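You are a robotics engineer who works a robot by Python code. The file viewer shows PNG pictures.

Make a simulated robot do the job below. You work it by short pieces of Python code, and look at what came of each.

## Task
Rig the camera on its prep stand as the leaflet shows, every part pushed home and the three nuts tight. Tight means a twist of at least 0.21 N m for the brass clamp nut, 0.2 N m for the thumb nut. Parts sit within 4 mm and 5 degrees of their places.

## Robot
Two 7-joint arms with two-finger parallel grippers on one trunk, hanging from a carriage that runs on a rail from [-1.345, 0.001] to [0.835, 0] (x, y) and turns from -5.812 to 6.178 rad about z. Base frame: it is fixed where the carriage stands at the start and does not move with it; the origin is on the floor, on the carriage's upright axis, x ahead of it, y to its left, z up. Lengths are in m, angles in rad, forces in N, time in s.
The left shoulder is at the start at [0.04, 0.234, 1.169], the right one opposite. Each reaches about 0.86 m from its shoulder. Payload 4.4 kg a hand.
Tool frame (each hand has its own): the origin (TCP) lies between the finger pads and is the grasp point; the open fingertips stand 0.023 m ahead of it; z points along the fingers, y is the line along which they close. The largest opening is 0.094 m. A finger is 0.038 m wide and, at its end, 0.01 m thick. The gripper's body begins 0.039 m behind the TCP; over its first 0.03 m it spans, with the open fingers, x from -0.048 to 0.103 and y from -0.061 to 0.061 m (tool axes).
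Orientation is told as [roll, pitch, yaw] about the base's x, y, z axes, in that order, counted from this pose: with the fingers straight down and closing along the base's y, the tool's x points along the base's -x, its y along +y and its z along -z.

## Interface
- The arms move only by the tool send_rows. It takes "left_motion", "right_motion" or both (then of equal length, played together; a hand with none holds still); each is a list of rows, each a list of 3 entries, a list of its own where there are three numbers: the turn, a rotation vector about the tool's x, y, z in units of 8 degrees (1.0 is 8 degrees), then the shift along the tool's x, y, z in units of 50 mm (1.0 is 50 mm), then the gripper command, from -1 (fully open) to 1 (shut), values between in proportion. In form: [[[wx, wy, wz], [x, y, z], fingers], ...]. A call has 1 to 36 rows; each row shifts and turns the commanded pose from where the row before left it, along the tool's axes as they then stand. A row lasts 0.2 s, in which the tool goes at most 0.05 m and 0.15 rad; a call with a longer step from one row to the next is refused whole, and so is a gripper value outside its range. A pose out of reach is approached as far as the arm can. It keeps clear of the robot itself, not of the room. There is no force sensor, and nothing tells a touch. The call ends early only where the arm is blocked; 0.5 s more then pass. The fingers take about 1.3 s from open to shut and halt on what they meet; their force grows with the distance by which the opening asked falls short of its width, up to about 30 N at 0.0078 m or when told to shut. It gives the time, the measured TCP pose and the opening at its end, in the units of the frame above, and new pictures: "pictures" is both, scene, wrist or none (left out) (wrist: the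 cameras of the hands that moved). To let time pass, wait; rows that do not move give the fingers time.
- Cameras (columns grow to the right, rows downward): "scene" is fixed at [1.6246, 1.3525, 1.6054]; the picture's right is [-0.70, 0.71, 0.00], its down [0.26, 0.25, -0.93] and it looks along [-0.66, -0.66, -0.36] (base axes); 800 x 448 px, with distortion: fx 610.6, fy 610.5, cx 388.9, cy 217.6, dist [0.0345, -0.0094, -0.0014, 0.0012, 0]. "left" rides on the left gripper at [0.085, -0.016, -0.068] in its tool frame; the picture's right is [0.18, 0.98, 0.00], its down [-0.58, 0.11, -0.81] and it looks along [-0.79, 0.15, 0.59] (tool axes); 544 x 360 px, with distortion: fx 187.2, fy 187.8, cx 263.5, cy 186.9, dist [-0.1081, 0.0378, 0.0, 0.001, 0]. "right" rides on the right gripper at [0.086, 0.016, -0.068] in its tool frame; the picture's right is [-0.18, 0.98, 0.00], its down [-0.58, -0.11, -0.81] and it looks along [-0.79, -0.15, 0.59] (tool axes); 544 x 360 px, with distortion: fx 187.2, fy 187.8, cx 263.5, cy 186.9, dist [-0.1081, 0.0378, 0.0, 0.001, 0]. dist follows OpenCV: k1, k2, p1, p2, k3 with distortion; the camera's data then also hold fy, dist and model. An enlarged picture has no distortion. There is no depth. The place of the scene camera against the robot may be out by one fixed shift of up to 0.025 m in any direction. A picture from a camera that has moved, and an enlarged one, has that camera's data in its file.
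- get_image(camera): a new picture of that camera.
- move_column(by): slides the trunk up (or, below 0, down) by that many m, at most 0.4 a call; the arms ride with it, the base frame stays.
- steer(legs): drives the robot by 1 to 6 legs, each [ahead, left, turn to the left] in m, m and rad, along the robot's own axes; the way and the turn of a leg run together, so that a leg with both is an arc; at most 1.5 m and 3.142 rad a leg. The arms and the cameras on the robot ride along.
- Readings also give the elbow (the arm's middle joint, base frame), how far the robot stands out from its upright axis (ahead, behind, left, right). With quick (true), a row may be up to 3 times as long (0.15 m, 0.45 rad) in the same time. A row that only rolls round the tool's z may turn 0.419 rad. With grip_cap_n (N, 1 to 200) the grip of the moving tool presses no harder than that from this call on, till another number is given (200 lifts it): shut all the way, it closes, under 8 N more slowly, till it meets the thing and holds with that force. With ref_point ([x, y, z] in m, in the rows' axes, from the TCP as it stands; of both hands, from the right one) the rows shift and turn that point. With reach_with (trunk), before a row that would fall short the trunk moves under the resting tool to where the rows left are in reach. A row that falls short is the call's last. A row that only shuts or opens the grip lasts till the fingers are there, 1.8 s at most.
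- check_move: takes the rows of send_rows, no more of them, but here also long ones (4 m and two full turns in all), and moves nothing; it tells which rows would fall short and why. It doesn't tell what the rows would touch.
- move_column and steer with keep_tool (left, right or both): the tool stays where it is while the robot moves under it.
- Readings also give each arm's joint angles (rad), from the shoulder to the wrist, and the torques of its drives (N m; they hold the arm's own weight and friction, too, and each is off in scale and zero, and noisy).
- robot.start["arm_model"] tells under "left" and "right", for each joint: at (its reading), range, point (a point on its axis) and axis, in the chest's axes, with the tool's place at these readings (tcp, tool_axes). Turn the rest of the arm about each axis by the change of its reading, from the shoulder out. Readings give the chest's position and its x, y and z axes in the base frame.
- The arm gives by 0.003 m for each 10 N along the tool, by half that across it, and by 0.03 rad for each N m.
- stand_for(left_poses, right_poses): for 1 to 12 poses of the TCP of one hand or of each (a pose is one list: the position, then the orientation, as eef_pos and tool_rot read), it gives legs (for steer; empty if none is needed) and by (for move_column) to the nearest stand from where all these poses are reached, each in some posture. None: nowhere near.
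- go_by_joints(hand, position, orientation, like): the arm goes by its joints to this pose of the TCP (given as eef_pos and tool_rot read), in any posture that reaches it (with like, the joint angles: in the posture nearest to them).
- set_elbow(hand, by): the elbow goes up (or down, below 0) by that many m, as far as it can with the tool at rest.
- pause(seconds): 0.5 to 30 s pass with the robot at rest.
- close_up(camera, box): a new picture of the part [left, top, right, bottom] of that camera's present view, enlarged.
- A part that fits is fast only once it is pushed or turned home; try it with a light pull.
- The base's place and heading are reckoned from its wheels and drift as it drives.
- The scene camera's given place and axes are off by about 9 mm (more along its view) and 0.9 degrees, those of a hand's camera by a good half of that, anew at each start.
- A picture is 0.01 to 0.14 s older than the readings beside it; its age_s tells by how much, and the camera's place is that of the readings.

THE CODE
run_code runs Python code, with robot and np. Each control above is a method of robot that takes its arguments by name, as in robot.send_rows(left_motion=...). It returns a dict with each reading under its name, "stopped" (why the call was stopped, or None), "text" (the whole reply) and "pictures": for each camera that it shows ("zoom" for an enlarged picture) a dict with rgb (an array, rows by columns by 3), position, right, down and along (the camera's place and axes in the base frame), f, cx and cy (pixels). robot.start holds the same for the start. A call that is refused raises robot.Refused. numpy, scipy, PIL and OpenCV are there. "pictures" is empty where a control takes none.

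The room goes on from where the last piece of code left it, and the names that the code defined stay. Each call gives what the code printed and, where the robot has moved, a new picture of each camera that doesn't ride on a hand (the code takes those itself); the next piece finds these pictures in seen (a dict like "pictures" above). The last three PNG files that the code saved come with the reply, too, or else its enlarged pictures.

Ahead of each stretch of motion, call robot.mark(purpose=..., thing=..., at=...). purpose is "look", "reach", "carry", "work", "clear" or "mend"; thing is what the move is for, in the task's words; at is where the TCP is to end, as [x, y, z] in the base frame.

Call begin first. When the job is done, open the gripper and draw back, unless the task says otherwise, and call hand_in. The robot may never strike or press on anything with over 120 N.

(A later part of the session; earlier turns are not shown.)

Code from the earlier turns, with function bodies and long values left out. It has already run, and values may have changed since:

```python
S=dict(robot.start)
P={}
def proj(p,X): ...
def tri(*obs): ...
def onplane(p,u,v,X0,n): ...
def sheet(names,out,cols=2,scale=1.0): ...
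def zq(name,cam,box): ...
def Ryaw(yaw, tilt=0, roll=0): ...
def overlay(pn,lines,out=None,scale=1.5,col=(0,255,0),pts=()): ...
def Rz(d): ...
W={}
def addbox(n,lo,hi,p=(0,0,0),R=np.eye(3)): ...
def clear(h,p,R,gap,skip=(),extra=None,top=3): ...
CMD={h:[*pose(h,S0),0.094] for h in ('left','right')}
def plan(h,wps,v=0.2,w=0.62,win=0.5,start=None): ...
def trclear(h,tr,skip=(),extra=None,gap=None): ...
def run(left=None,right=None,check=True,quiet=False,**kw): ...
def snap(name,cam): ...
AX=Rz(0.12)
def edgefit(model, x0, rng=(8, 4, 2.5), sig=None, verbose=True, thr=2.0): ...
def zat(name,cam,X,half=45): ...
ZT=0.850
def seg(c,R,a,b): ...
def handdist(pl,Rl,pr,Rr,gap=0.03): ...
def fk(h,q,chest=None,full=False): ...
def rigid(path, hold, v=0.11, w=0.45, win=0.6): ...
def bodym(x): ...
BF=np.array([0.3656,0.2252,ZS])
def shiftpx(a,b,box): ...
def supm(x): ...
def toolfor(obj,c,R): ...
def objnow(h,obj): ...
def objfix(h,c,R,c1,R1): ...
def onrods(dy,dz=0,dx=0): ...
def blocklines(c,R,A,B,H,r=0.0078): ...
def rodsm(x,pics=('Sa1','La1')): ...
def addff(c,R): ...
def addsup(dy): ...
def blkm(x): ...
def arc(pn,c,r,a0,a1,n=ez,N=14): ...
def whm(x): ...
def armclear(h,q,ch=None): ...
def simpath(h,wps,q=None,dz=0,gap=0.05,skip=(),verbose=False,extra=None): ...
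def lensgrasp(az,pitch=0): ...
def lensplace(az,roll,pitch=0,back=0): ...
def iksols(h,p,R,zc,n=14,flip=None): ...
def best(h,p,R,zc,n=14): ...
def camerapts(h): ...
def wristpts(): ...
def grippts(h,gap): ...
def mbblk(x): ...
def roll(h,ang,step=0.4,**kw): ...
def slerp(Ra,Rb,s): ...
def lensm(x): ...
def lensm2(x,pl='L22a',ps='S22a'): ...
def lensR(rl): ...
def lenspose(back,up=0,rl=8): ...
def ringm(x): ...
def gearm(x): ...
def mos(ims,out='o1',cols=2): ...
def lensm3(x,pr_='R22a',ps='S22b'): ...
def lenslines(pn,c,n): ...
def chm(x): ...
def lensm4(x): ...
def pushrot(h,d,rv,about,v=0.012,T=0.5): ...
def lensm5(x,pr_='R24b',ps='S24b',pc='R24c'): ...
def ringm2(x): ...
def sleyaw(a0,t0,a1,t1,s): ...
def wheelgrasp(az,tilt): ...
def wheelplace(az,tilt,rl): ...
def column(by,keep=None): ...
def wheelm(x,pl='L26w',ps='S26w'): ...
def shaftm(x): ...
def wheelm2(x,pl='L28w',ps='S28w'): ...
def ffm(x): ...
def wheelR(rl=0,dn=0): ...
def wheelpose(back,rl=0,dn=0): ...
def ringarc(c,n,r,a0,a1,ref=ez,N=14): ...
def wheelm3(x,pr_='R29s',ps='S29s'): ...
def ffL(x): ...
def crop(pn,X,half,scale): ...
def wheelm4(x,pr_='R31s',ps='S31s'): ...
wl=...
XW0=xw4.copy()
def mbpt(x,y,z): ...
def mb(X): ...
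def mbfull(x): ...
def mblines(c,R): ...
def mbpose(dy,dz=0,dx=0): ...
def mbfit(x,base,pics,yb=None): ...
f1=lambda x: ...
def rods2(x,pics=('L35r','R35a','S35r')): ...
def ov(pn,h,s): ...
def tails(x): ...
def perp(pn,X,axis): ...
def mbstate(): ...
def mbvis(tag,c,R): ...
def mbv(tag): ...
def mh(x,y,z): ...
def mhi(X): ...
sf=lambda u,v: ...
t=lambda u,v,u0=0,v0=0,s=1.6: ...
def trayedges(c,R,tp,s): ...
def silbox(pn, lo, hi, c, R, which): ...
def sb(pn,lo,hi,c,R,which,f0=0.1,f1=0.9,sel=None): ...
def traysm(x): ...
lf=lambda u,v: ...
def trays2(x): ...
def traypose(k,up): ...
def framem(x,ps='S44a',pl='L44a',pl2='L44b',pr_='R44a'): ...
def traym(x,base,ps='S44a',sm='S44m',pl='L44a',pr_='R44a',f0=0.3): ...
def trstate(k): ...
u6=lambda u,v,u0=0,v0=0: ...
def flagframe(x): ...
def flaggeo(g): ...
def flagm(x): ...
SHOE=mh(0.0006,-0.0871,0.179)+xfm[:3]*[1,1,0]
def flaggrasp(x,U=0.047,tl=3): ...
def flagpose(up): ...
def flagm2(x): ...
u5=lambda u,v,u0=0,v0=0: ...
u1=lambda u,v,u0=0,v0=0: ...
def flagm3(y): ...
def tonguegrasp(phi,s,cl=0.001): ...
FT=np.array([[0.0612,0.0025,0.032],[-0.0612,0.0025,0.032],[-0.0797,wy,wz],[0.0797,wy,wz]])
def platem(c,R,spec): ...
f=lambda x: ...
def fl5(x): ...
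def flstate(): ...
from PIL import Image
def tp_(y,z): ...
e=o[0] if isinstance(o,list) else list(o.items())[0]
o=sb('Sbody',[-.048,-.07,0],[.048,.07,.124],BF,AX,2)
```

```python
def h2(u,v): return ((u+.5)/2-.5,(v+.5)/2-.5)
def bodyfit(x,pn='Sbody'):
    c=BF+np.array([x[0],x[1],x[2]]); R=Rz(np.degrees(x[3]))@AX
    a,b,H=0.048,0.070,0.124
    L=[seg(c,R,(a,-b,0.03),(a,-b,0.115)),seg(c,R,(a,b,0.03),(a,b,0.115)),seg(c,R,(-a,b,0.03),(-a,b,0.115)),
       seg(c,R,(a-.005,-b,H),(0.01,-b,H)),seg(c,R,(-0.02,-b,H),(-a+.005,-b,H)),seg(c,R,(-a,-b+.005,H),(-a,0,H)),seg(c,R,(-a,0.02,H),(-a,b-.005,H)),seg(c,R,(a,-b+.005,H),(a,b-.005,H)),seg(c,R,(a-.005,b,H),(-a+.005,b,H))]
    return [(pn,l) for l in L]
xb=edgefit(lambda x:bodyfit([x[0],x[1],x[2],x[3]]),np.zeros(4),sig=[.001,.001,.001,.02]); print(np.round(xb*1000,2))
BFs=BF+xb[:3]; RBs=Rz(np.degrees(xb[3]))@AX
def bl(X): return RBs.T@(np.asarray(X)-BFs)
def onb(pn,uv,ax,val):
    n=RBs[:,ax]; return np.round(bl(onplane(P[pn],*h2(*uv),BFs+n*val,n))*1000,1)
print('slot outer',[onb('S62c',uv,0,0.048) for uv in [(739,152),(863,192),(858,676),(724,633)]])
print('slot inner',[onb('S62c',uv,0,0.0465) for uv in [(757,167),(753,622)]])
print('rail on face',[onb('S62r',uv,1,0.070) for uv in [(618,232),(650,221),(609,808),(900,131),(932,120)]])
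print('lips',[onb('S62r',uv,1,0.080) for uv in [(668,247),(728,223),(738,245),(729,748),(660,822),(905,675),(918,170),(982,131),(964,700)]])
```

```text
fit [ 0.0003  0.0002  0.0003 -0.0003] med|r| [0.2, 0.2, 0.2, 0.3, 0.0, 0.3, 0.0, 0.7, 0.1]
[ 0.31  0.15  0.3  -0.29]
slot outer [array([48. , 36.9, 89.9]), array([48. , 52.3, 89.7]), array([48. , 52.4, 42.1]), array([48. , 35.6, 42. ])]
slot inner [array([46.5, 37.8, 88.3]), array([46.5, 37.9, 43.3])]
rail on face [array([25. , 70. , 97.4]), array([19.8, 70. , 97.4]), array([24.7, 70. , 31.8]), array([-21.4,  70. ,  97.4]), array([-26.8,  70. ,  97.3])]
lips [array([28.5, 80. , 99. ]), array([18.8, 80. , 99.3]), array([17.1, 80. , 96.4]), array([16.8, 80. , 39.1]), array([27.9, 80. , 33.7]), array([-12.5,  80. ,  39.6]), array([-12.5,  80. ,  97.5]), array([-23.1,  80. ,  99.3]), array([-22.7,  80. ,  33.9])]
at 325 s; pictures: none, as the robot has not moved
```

```python
from scipy.spatial import ConvexHull
def chverts(lo,hi,ch):
    lo=np.array(lo,float);hi=np.array(hi,float);V=[]
    for sx in (0,1):
        for sy in (0,1):
            for sz in (0,1):
                c=np.array([(lo,hi)[s][i] for i,s in enumerate((sx,sy,sz))]); sg=np.array([1-2*sx,1-2*sy,1-2*sz])
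                for k in range(3):
                    d=sg*ch*np.ones(3); d[k]=0; V.append(c+d)
    return np.array(V)
def pj(pn,X): return np.array([np.array(proj(P[pn],x)).ravel() for x in np.atleast_2d(X)])
def hulledges(pn,V,minlen=0.015):
    uv=pj(pn,V); h=ConvexHull(uv).vertices
    return [(h[i],h[(i+1)%len(h)]) for i in range(len(h)) if np.linalg.norm(V[h[i]]-V[h[(i+1)%len(h)]])>minlen]
def hullspec(pn,V,maskf,minlen=0.015,off=5,notout=None):
    "parts of hull edges with the colour inside and not outside"
    im=P[pn]['rgb'].astype(float); m=maskf(im); Hh,Ww=m.shape; out=[]; cen=pj(pn,V).mean(0)
    for i,j in hulledges(pn,V,minlen):
        ss=np.linspace(0.06,0.94,23); uv=pj(pn,V[i]+ss[:,None]*(V[j]-V[i])); d=uv[-1]-uv[0]; n=np.array([-d[1],d[0]])/np.linalg.norm(d)
        if n@(uv[11]-cen)<0: n=-n
        ok=[]
        for q in uv:
            a=np.round(q-off*n).astype(int); b=np.round(q+off*n).astype(int)
            ok.append(0<=min(a[0],b[0]) and max(a[0],b[0])<Ww and 0<=min(a[1],b[1]) and max(a[1],b[1])<Hh and m[a[1],a[0]] and not m[b[1],b[0]])
        best_=(0,0);k=0
        while k<len(ok):
            if ok[k]:
                l=k
                while l+1<len(ok) and ok[l+1]: l+=1
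                if l-k>best_[1]-best_[0]: best_=(k,l)
                k=l+1
            else: k+=1
        if best_[1]-best_[0]>=3: out.append((pn,i,j,ss[best_[0]],ss[best_[1]]))
    return out
def speclines(V,spec): return [(pn,np.array([V[i]+a*(V[j]-V[i]),V[i]+b*(V[j]-V[i])])) for pn,i,j,a,b in spec]
orange=lambda im:(im[...,0]>60)&(im[...,0]>1.55*im[...,1])&(im[...,0]>2.3*im[...,2])
# battery frame = final frame: x width (label on +x), y depth (plate on -y), origin bottom centre
def battV(x,c=None,R=None):
    c=np.array([x[0],x[1],ZT]) if c is None else c; R=Rz(np.degrees(x[2])) if R is None else R
    return c+chverts([-x[3]/2,-x[4]/2,0],[x[3]/2,x[4]/2,x[5]],0.003)@R.T
xB=np.array([0.298,0.404,np.radians(-90),0.058,0.052,0.097])
for pn in ('S62b','L3d','L1d','L26b'):
    V=battV(xB); overlay(pn,[V[[i,j]] for i,j in hulledges(pn,V,0)],out='tmp_'+pn,scale=1)
mos([np.array(Image.open('tmp_%s.png'%pn).convert('RGB')) for pn in ('S62b','L3d','L1d','L26b')],'v62_bf',2)
```

```text
at 325 s; pictures: tmp_L1d.png, tmp_L26b.png, v62_bf.png
```

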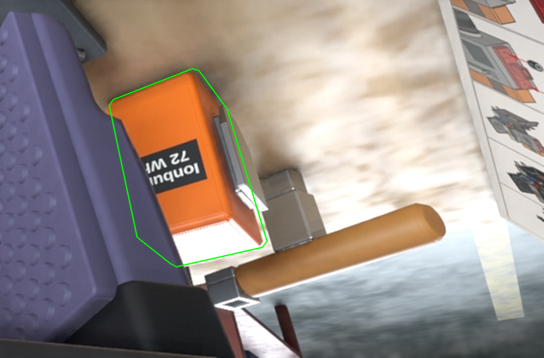

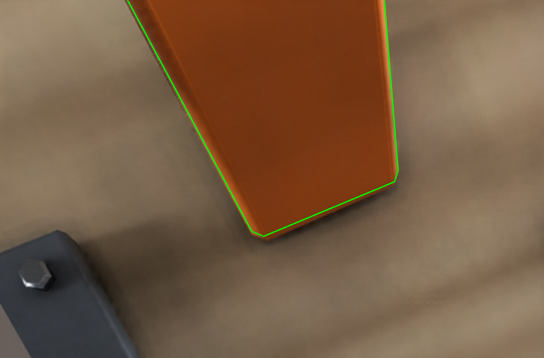

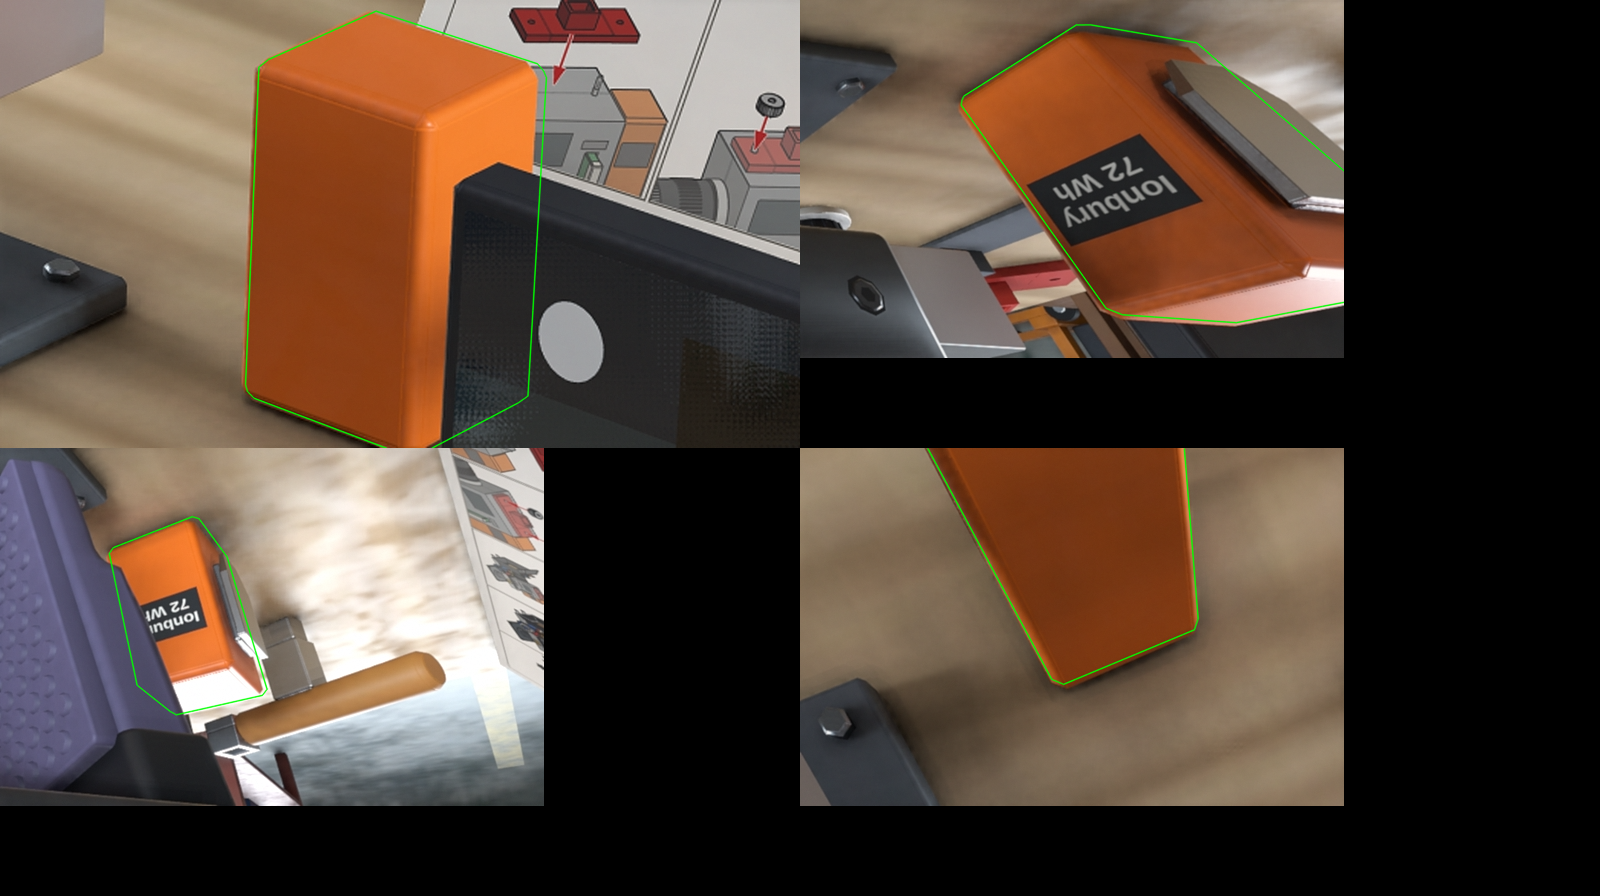

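```python
xB=np.array([0.3,0.4035,np.radians(-90),0.058,0.050,0.097])
for it in range(2):
    spec=sum([hullspec(pn,battV(xB),orange,off=8 if it==0 else 5) for pn in ('S62b','L3d','L1d','L26b')],[])
    xB=edgefit(lambda x:speclines(battV(x),spec),xB,rng=(8,4,2.5),sig=[.01,.01,.1,.01,.01,.01])
print(np.round(xB,4),np.degrees(xB[2]),[(s[0]) for s in spec])
cB=np.array([xB[0],xB[1],ZT]); RB=Rz(np.degrees(xB[2]))
# T plate corners from L3d / L1d (sheet coordinates, scale 1.5)
def s15(u,v,u0=0,v0=0): return ((u-u0+.5)/1.5-.5,(v-v0+.5)/1.5-.5)
for nm,a,b in [('top near outer',(1558,308),(356,290)),('bottom near',(1378,91),(333,163))]:
    X=tri((P['L3d'],*s15(*a,816)),(P['L1d'],*s15(*b)))
    print(nm,X, )
def bb(X): return np.round(RB.T@(np.asarray(X)-cB)*1000,1)
for d in (0.008,0.009,0.010):
    n=RB[:,1]; X0=cB-n*(xB[4]/2+d)
    print(d,[bb(onplane(P['L3d'],*s15(*uv,816),X0,n)) for uv in [(1378,91),(1392,130),(1574,295),(1452,101),(1547,152)]],[bb(onplane(P['L1d'],*s15(*uv),X0,n)) for uv in [(402,313),(368,277),(350,172),(334,162)]])
V=battV(xB)
for pn in ('S62b','L3d','L1d','L26b'): overlay(pn,[V[[i,j]] for i,j in hulledges(pn,V,0)],out='tmp_'+pn,scale=1)
mos([np.array(Image.open('tmp_%s.png'%pn).convert('RGB')) for pn in ('S62b','L3d','L1d','L26b')],'v62_bf2',2)
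Image.fromarray(P['L3d']['rgb'][20:260,330:544]).resize((214*4,240*4),Image.LANCZOS).save('v62_t1.png')
Image.fromarray(P['L1d']['rgb'][70:260,170:310]).resize((140*5,190*5),Image.LANCZOS).save('v62_t2.png')
```

```text
fit [ 0.3002  0.4038 -1.5636  0.0572  0.0506  0.0979] med|r| [0.4, 0.3, 0.0, 0.2, 0.7, 0.4, 0.4, 0.3, 0.3, 0.8, 0.5, 0.0, 0.3, 1.5]
fit [ 0.3002  0.4038 -1.5632  0.0571  0.0506  0.0979] med|r| [0.4, 0.2, 0.0, 0.2, 0.7, 0.4, 0.3, 0.3, 0.2, 0.8, 0.5, 0.0, 0.3, 1.6]
[ 0.3002  0.4038 -1.5632  0.0571  0.0506  0.0979] -89.5632019434487 ['S62b', 'S62b', 'S62b', 'S62b', 'S62b', 'L3d', 'L3d', 'L3d', 'L3d', 'L1d', 'L1d', 'L26b', 'L26b', 'L26b']
top near outer (array([0.2739, 0.3945, 0.9264]), array([0.64, 0.64]))
bottom near (array([0.2698, 0.3988, 0.8699]), array([0.39, 0.39]))
0.008 [array([ 14.3, -33.3,  23.9]), array([ 23.9, -33.3,  37.2]), array([ 21.7, -33.3,  77.9]), array([ -8.6, -33.3,  23.4]), array([-21.8, -33.3,  37. ])] [array([-25.4, -33.3,  75.6]), array([ 19.6, -33.3,  78.1]), array([ -7.4, -33.3,  19.7]), array([ 18.8, -33.3,  28.3])]
0.009 [array([ 17.3, -34.3,  25.3]), array([ 26.8, -34.3,  38.4]), array([ 24.6, -34.3,  78.7]), array([ -5.4, -34.3,  24.8]), array([-18.4, -34.3,  38.2])] [array([-18.6, -34.3,  78.5]), array([ 25.8, -34.3,  81. ]), array([ -0.8, -34.3,  23.5]), array([ 25. , -34.3,  31.9])]
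0.01 [array([ 20.3, -35.3,  26.6]), array([ 29.7, -35.3,  39.6]), array([ 27.5, -35.3,  79.5]), array([ -2.1, -35.3,  26.2]), array([-15. , -35.3,  39.5])] [array([-11.7, -35.3,  81.4]), array([ 32. , -35.3,  83.9]), array([  5.8, -35.3,  27.2]), array([ 31.2, -35.3,  35.6])]
at 325 s; pictures: v62_bf2.png, v62_t1.png, v62_t2.png
```

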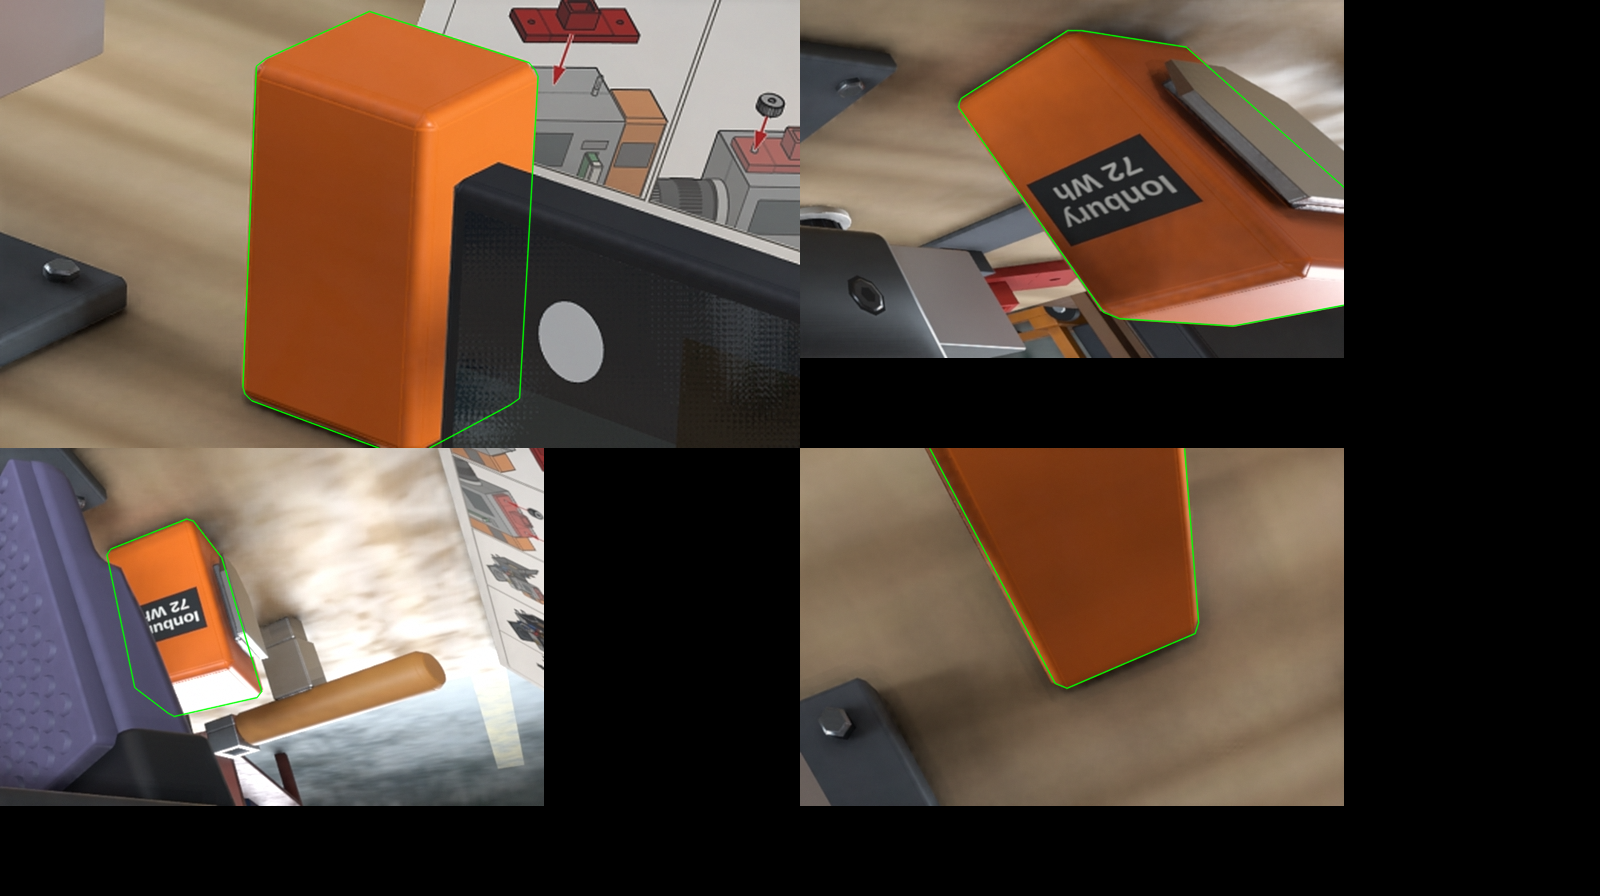

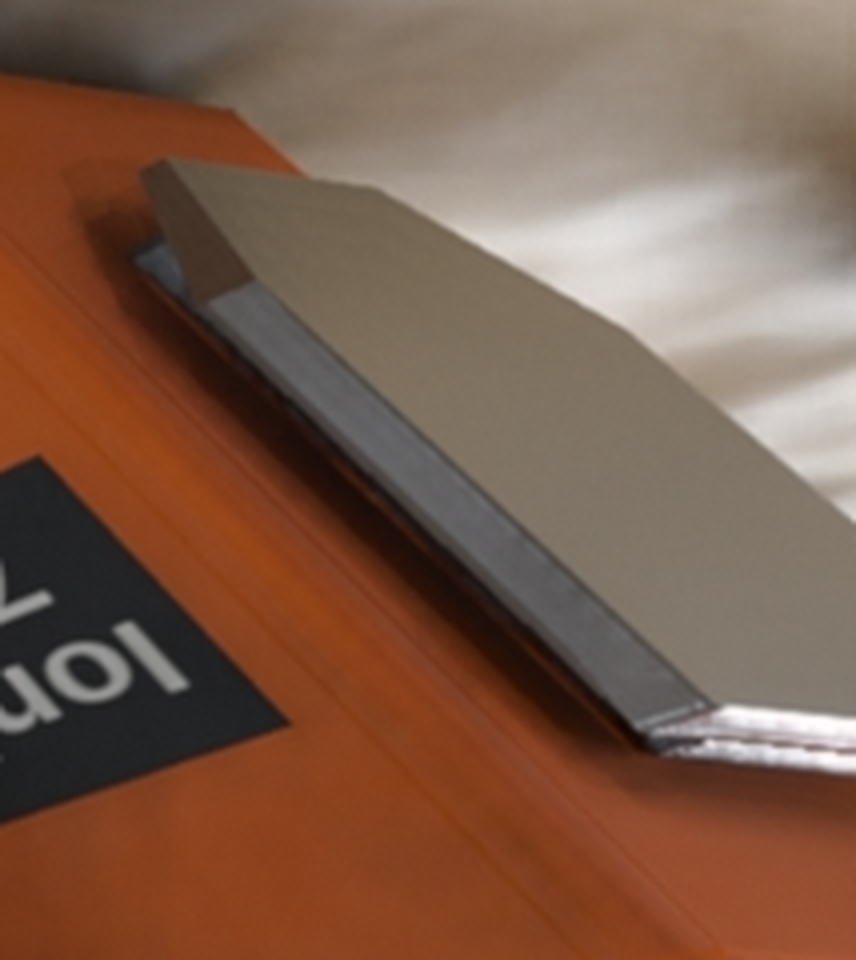

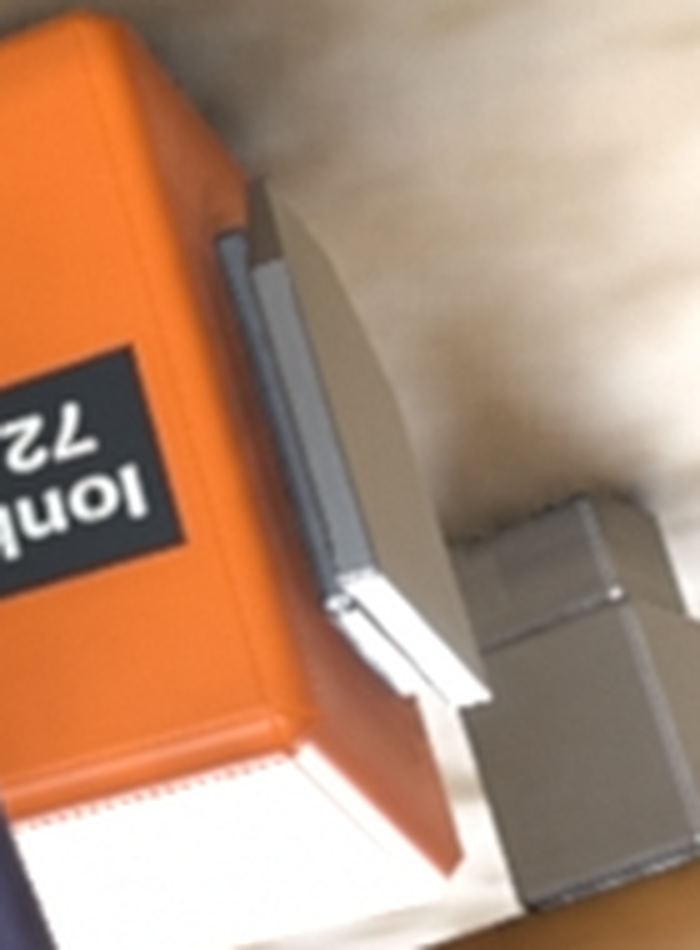

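```python
c3=lambda u,v:((u+.5)/4-.5+330,(v+.5)/4-.5+20); c1=lambda u,v:((u+.5)/5-.5+170,(v+.5)/5-.5+70)
for d in (0.007,0.008,0.009):
    n=RB[:,1]; X0=cB-n*(xB[4]/2+d)
    print(d,[bb(onplane(P['L3d'],*c3(*uv),X0,n)).tolist() for uv in [(166,159),(252,280),(717,705),(378,187),(628,330)]],[bb(onplane(P['L1d'],*c1(*uv),X0,n)).tolist() for uv in [(369,570),(493,698),(287,259),(266,180)]])
n=RB[:,0]
for xx in (0.020,0.022):
    print(xx,[bb(onplane(P['L3d'],*c3(*uv),cB+n*xx,n)).tolist() for uv in [(717,705),(642,728),(252,280),(207,303)]],[bb(onplane(P['L1d'],*c1(*uv),cB+n*xx,n)).tolist() for uv in [(369,570),(337,576),(287,259),(250,268)]])
print('tip thickness',[bb(onplane(P['L3d'],*c3(*uv),cB+n*0.012,n)).tolist() for uv in [(166,159),(141,175)]])
print('neck',[bb(onplane(P['L3d'],*c3(*uv),cB+n*0.014,n)).tolist() for uv in [(134,260),(165,243)]],[bb(onplane(P['L1d'],*c1(*uv),cB+n*0.014,n)).tolist() for uv in [(218,238),(327,602)]])
```

```text
0.007 [[12.5, -32.3, 22.2], [18.2, -32.3, 36.9], [16.9, -32.3, 76.8], [-12.6, -32.3, 21.6], [-24.2, -32.3, 36.4]] [[17.5, -32.3, 76.3], [-32.8, -32.3, 73.0], [11.3, -32.3, 33.3], [9.7, -32.3, 21.6]]
0.008 [[15.4, -33.3, 23.6], [21.1, -33.3, 38.1], [19.8, -33.3, 77.5], [-9.3, -33.3, 22.9], [-20.9, -33.3, 37.6]] [[23.6, -33.3, 79.2], [-25.9, -33.3, 75.9], [17.5, -33.3, 36.8], [16.0, -33.3, 25.3]]
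0.009 [[18.4, -34.3, 24.9], [24.1, -34.3, 39.3], [22.7, -34.3, 78.3], [-6.1, -34.3, 24.3], [-17.5, -34.3, 38.8]] [[29.8, -34.3, 82.1], [-19.0, -34.3, 78.8], [23.8, -34.3, 40.4], [22.2, -34.3, 29.0]]
0.02 [[20.0, -33.3, 77.6], [20.0, -29.6, 77.6], [20.0, -32.9, 37.6], [20.0, -29.8, 37.8]] [[20.0, -32.7, 77.5], [20.0, -29.7, 77.2], [20.0, -33.7, 38.2], [20.0, -30.0, 37.8]]
0.022 [[22.0, -34.0, 78.1], [22.0, -30.3, 78.1], [22.0, -33.6, 38.5], [22.0, -30.6, 38.6]] [[22.0, -33.0, 78.4], [22.0, -30.1, 78.1], [22.0, -34.0, 39.4], [22.0, -30.4, 38.9]]
tip thickness [[12.0, -32.1, 22.0], [12.0, -30.2, 22.2]]
neck [[14.0, -26.4, 29.4], [14.0, -28.7, 29.3]] [[14.0, -26.8, 29.3], [14.0, -27.1, 77.0]]
at 325 s; pictures: none, as the robot has not moved
```

```python
addbox('flag',[-0.08,-0.066,0.016],[0.08,0.003,0.043],p=SHOE,R=np.eye(3))
W['batt']=(np.array([-0.0286,-0.0335,0]),np.array([0.0286,0.0253,0.098]),cB,RB)
print(S['chest position'],S['trunk travel left (down, up)'])
pr,Rr=CMD['right'][0].copy(),CMD['right'][1].copy()
Rp=Ryaw(117,-33)
wr=[dict(p=pr+np.array([0,0.008,0.03]),R=Rr,g=0.047,v=0.08),dict(p=np.array([0.41,-0.02,1.225]),R=slerp(Rr,Rp,0.3),g=0.07),dict(p=np.array([0.54,-0.14,1.23]),R=Rp,g=0.09)]
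print(simpath('right',wr,verbose=True))
RGB=Ryaw(-180+np.degrees(xB[2])+90); pGB=cB+np.array([0,0,0.090])+RB[:,1]*0.003
print(RGB,pGB)
wl=[dict(p=np.array([0.24,0.27,1.12]),R=sleyaw(-52,-14,-180,0,0.45),g=0.075),dict(p=pGB+np.array([-0.006,-0.006,0.10]),R=sleyaw(-52,-14,-179.6,0,0.97),g=0.078),dict(p=pGB+np.array([0,0,0.045]),R=RGB,g=0.078),dict(p=pGB,R=RGB,g=0.078,v=0.08)]
print(simpath('left',wl,verbose=True))
```

```text
[-0.0007, -0.0001, 1.5197] [-0.656, 0.114]
Traceback (most recent call last):
  File "code224", line 7, in <module>
    print(simpath('right',wr,verbose=True))
          ~~~~~~~^^^^^^^^^^^^^^^^^^^^^^^^^
  File "code106", line 14, in simpath
    for (p1,R1) in wps:
        ^^^^^^^
ValueError: too many values to unpack (expected 2)
at 325 s; pictures: none, as the robot has not moved
```

```python
PR=lambda w:[(d['p'],d['R']) for d in w]
print(simpath('right',PR(wr),verbose=True))
RGB=Ryaw(-180+np.degrees(xB[2])+90); pGB=cB+np.array([0,0,0.090])+RB[:,1]*0.003
print(RGB,pGB)
wl=[dict(p=np.array([0.24,0.27,1.12]),R=sleyaw(-52,-14,-180,0,0.45),g=0.075),dict(p=pGB+np.array([-0.006,-0.006,0.10]),R=sleyaw(-52,-14,-179.6,0,0.97),g=0.078),dict(p=pGB+np.array([0,0,0.045]),R=RGB,g=0.078),dict(p=pGB,R=RGB,g=0.078,v=0.08)]
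print(simpath('left',PR(wl),verbose=True,gap=0.078))
```

```text
[ 0.365 -0.001  1.17 ] [ 1.34  0.06 -1.94  1.76  1.36 -1.74  0.22] elb [ 0.4  -0.23  1.42] err 0.0000 (np.float64(0.14066759131466622), 'flag')
[ 0.41  -0.02   1.225] [ 1.38  0.29 -1.75  1.87  1.36 -1.59 -0.1 ] elb [ 0.4  -0.31  1.44] err 0.0000 (np.float64(0.19214527942047052), 'flag')
[ 0.54 -0.14  1.23] [ 1.19  0.64 -1.4   1.47  1.83 -1.3  -1.33] elb [ 0.34 -0.43  1.41] err 0.0000 (np.float64(0.23818286340671316), 'flag')
(array([ 1.1882,  0.6407, -1.4026,  1.4687,  1.8343, -1.3049, -1.3293]), {'err': 0.0, 'lim': 0.27, 'j6': 1.28, 'arm': (0.141, 'flag'), 'trav': 4.6})
[[ 1.      0.0076  0.    ]
 [ 0.0076 -1.      0.    ]
 [ 0.      0.     -1.    ]] [0.3032 0.4039 0.94  ]
[0.24 0.27 1.12] [ 0.34  1.08 -1.18  2.42  0.6  -1.59  2.5 ] elb [0.12 0.55 1.33] err 0.0000 (np.float64(0.1701284892490755), 'body')
[0.297 0.398 1.04 ] [ 0.54  1.27 -1.41  1.97  0.89 -0.96  0.97] elb [0.12 0.58 1.4 ] err 0.0000 (np.float64(0.11431054932254031), 'body')
[0.303 0.404 0.985] [-0.21  0.18  0.32  1.79  0.23 -1.64  2.88] elb [-0.01  0.31  1.15] err 0.0000 (np.float64(-0.022884687492356295), 'leaflet')
[0.303 0.404 0.94 ] [-0.19  0.12  0.35  1.65  0.18 -1.52  2.81] elb [-0.    0.29  1.15] err 0.0000 (np.float64(-0.031965886276641126), 'leaflet')
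(array([-0.1858,  0.1248,  0.3514,  1.6491,  0.1796, -1.5165,  2.8117]), {'err': 0.0, 'lim': 0.04, 'j6': 0.96, 'arm': (-0.032, 'leaflet'), 'trav': 14.8})
at 325 s; pictures: none, as the robot has not moved
```

```python
print(np.round(sleyaw(128,-14,0,0,0)-Ryaw(-52,-14),4))
wl=[dict(p=np.array([0.24,0.27,1.12]),R=sleyaw(128,-14,0.44,0,0.45),g=0.075),dict(p=pGB+np.array([-0.006,-0.006,0.10]),R=sleyaw(128,-14,0.44,0,0.97),g=0.078),dict(p=pGB+np.array([0,0,0.045]),R=RGB,g=0.078),dict(p=pGB,R=RGB,g=0.078,v=0.08)]
BOBJ_n=(RGB.T@(cB-pGB),RGB.T@RB)
cBF=BFs+RBs@np.array([0,0.0704+0.0339,0.0155])
pf,Rf=toolfor(BOBJ_n,cBF,RBs); print(cBF,pf,Rf)
w2=PR(wl)+[(pGB+np.array([0,0,0.12]),RGB),(pf+np.array([0,0.02,0.075]),Rf),(pf,Rf)]
print(simpath('left',w2,verbose=True,gap=0.078))
trl=plan('left',wl); trr=plan('right',wr)
print(len(trl),trclear('left',trl)); print(len(trr),trclear('right',trr))
print(clear('left',pf,Rf,0.07,skip=('batt',)))
```

```text
[[0. 0. 0.]
 [0. 0. 0.]
 [0. 0. 0.]]
[0.3657 0.3297 0.9779] [0.3657 0.3327 1.0679] [[-0.0018  1.      0.    ]
 [ 1.      0.0018  0.    ]
 [ 0.      0.     -1.    ]]
[0.24 0.27 1.12] [ 1.06  1.2  -1.97  2.38  0.83 -1.05 -0.55] elb [0.18 0.57 1.43] err 0.0000 (np.float64(0.16474901988724142), 'body')
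[0.297 0.398 1.04 ] [ 1.06  1.24 -2.03  1.97  0.92 -0.83 -2.04] elb [0.16 0.58 1.44] err 0.0000 (np.float64(0.11416980509498109), 'body')
[0.303 0.404 0.985] [ 0.96  1.14 -2.02  1.79  0.89 -0.72 -2.1 ] elb [0.18 0.56 1.41] err 0.0000 (np.float64(0.0835268610644295), 'body')
[0.303 0.404 0.94 ] [ 0.88  1.05 -2.01  1.65  0.88 -0.64 -2.09] elb [0.19 0.55 1.38] err 0.0000 (np.float64(0.0671282778405039), 'body_v')
[0.303 0.404 1.06 ] [ 1.06  1.29 -1.96  2.    0.95 -0.87 -2.16] elb [0.15 0.59 1.44] err 0.0000 (np.float64(0.13269148526614527), 'body')
[0.366 0.353 1.143] [ 1.08  1.23 -1.68  2.09  1.12 -1.17 -0.61] elb [0.17 0.58 1.44] err 0.0000 (np.float64(0.1699493754719502), 'bstudR')
[0.366 0.333 1.068] [ 0.97  1.1  -1.73  1.95  1.   -1.06 -0.55] elb [0.2  0.55 1.4 ] err 0.0000 (np.float64(0.09286853774546927), 'bstudR')
(array([ 0.9673,  1.1001, -1.7263,  1.9463,  1.0026, -1.0599, -0.548 ]), {'err': 0.0, 'lim': 0.06, 'j6': 0.64, 'arm': (0.067, 'body_v'), 'trav': 10.8})
25 [(6.3, 'body', 13, [0.02, 0.052, 0.0]), (10.3, 'batt', 21, [-0.019, -0.039, 0.023]), (18.6, 'body_v', 15, [0.02, 0.053, 0.0]), (30.9, 'slab', 22, [0.015, 0.053, -0.005])]
14 [(-7.6, 'flag', 0, [0.019, -0.034, 0.018]), (11.6, 'mbshoe', 0, [-0.005, 0.024, 0.023]), (13.7, 'tabO', 0, [-0.019, 0.034, 0.013]), (20.3, 'mbhood', 0, [-0.019, 0.034, 0.023])]
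[(6.5, 'body_v', [-0.019, -0.035, 0.008]), (7.3, 'bstudR', [-0.049, -0.002, -0.044]), (17.4, 'body', [-0.02, 0.044, -0.015])]
at 325 s; pictures: none, as the robot has not moved
```

```python
wl=[dict(p=np.array([0.232,0.32,1.125]),R=sleyaw(128,-14,0.44,0,0.5),g=0.075),dict(p=pGB+np.array([-0.008,0.0,0.10]),R=sleyaw(128,-14,0.44,0,0.97),g=0.078),dict(p=pGB+np.array([0,0,0.045]),R=RGB,g=0.078),dict(p=pGB,R=RGB,g=0.078,v=0.08)]
trl=plan('left',wl); print(len(trl),trclear('left',trl))
print(type(trr),type(trr[0]))
trr2=list(trr)+[trr[-1]]*(len(trl)-len(trr))
print(min(handdist(a[0],a[1],b[0],b[1],0.08) for a,b in zip(trl,trr2)))
if trclear('left',trl)[0][0]>8:
    robot.mark(purpose='reach',thing='battery',at=list(pGB))
    run(left=trl,right=trr2)
    snap('L63','left'); snap('R63','right')
    zq('S63f','scene',P['S59a']['box'])
    Image.fromarray(P['S63f']['rgb']).save('v63_f.png')
```

```text
25 [(10.3, 'batt', 21, [0.019, 0.039, 0.023]), (30.9, 'slab', 22, [0.015, 0.053, -0.005]), (31.7, 'body', 13, [0.01, 0.052, 0.0]), (35.6, 'mon', 22, [0.02, -0.053, -0.005])]
<class 'list'> <class 'tuple'>
0.08065327083524909
t 329.8 rows 25
left p [0.302  0.4038 0.9389] err mm [-1.2 -0.1 -1.1] rot mrad [-3.1  9.  -2. ] gap 0.0781 
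   q [0.948, 1.028, -2.124, 1.642, 0.885, -0.599, -2.047] tq [9.74, 7.36, 2.74, 1.87, 0.17, 0.11, 0.15] elb [0.2041, 0.5399, 1.3814]
right p [ 0.5421 -0.1399  1.2304] err mm [2.1 0.1 0.4] rot mrad [-0.3 -5.8  1.7] gap 0.0894 
   q [1.215, 0.644, -1.445, 1.47, 1.855, -1.279, -1.34] tq [23.5, 2.41, 8.56, 1.2, 0.59, 0.24, -0.02] elb [0.3372, -0.4356, 1.4104]
at 330 s; pictures: scene, L63.png, R63.png, v63_f.png
```

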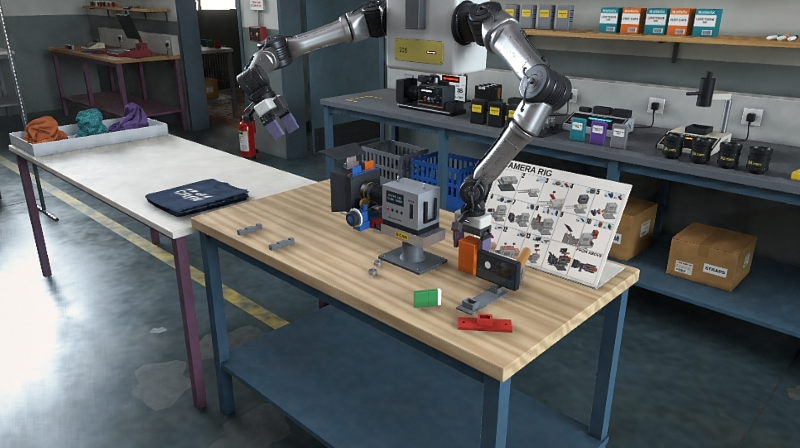

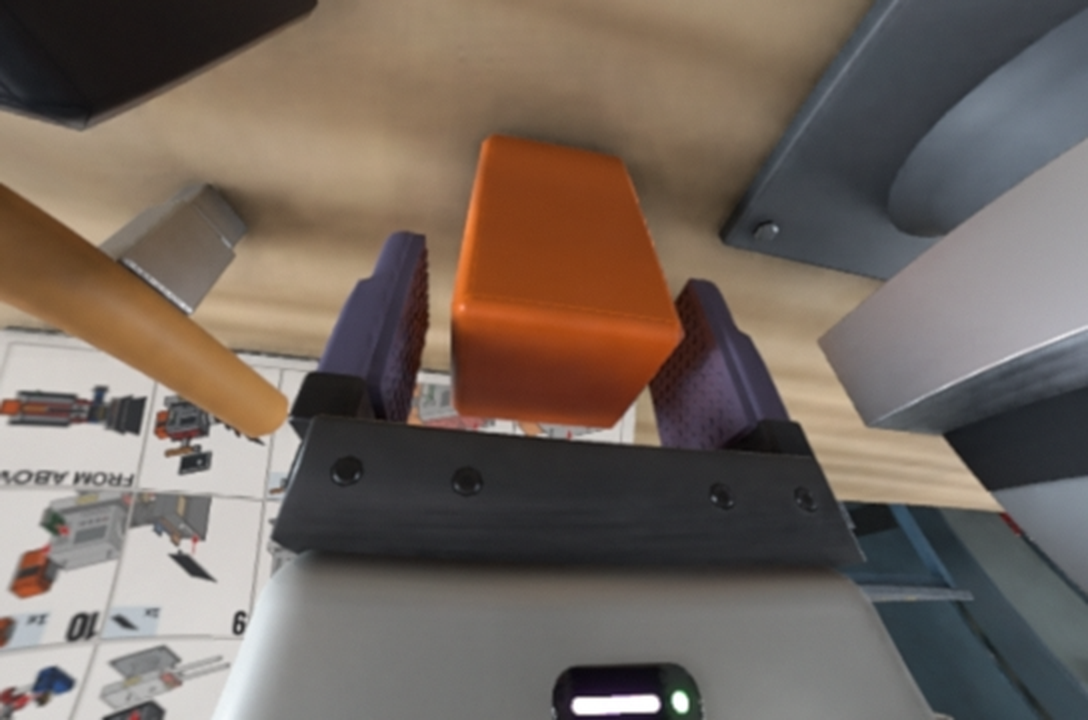

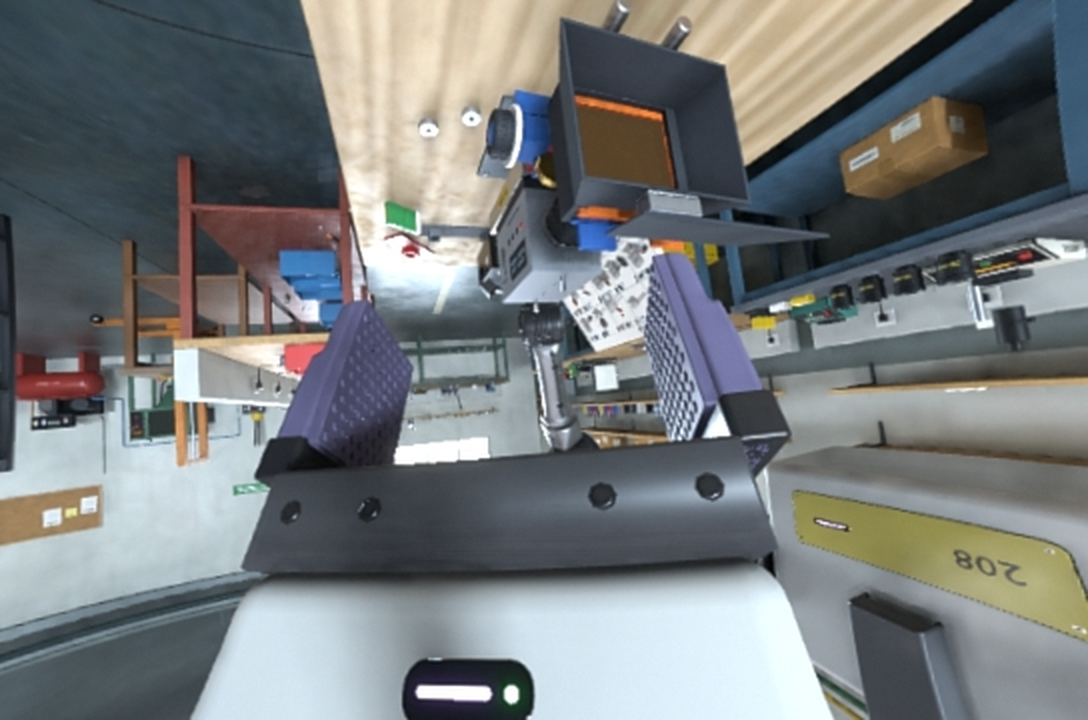

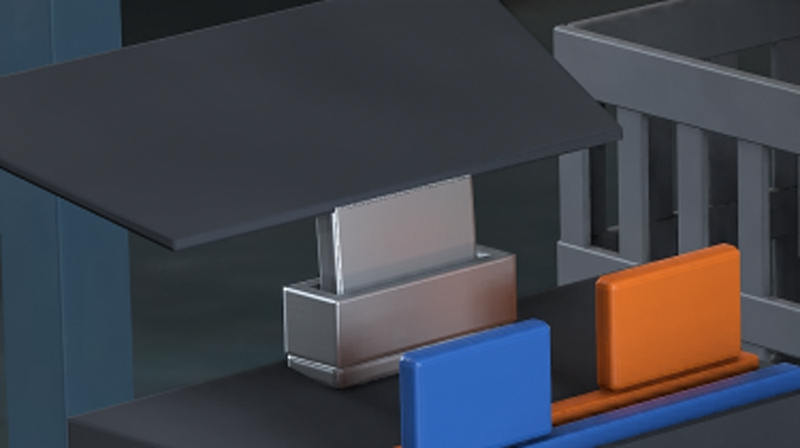

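```python
print(FT)
zat('S63g','scene',SHOE+np.array([0,-0.025,0.02]),half=42)
zat('R63g','right',SHOE+np.array([0,-0.025,0.015]),half=70)
zat('S63h','scene',SHOE+np.array([0,0,0.002]),half=14)
for n in ('S63g','R63g','S63h'):
    im=Image.fromarray(P[n]['rgb']); im.resize((im.size[0]*2,im.size[1]*2),Image.LANCZOS).save('v63_%s.png'%n)
```

```text
[[ 0.0612  0.0025  0.032 ]
 [-0.0612  0.0025  0.032 ]
 [-0.0797 -0.0617  0.0551]
 [ 0.0797 -0.0617  0.0551]]
at 330 s; pictures: v63_S63g.png, v63_R63g.png, v63_S63h.png
```

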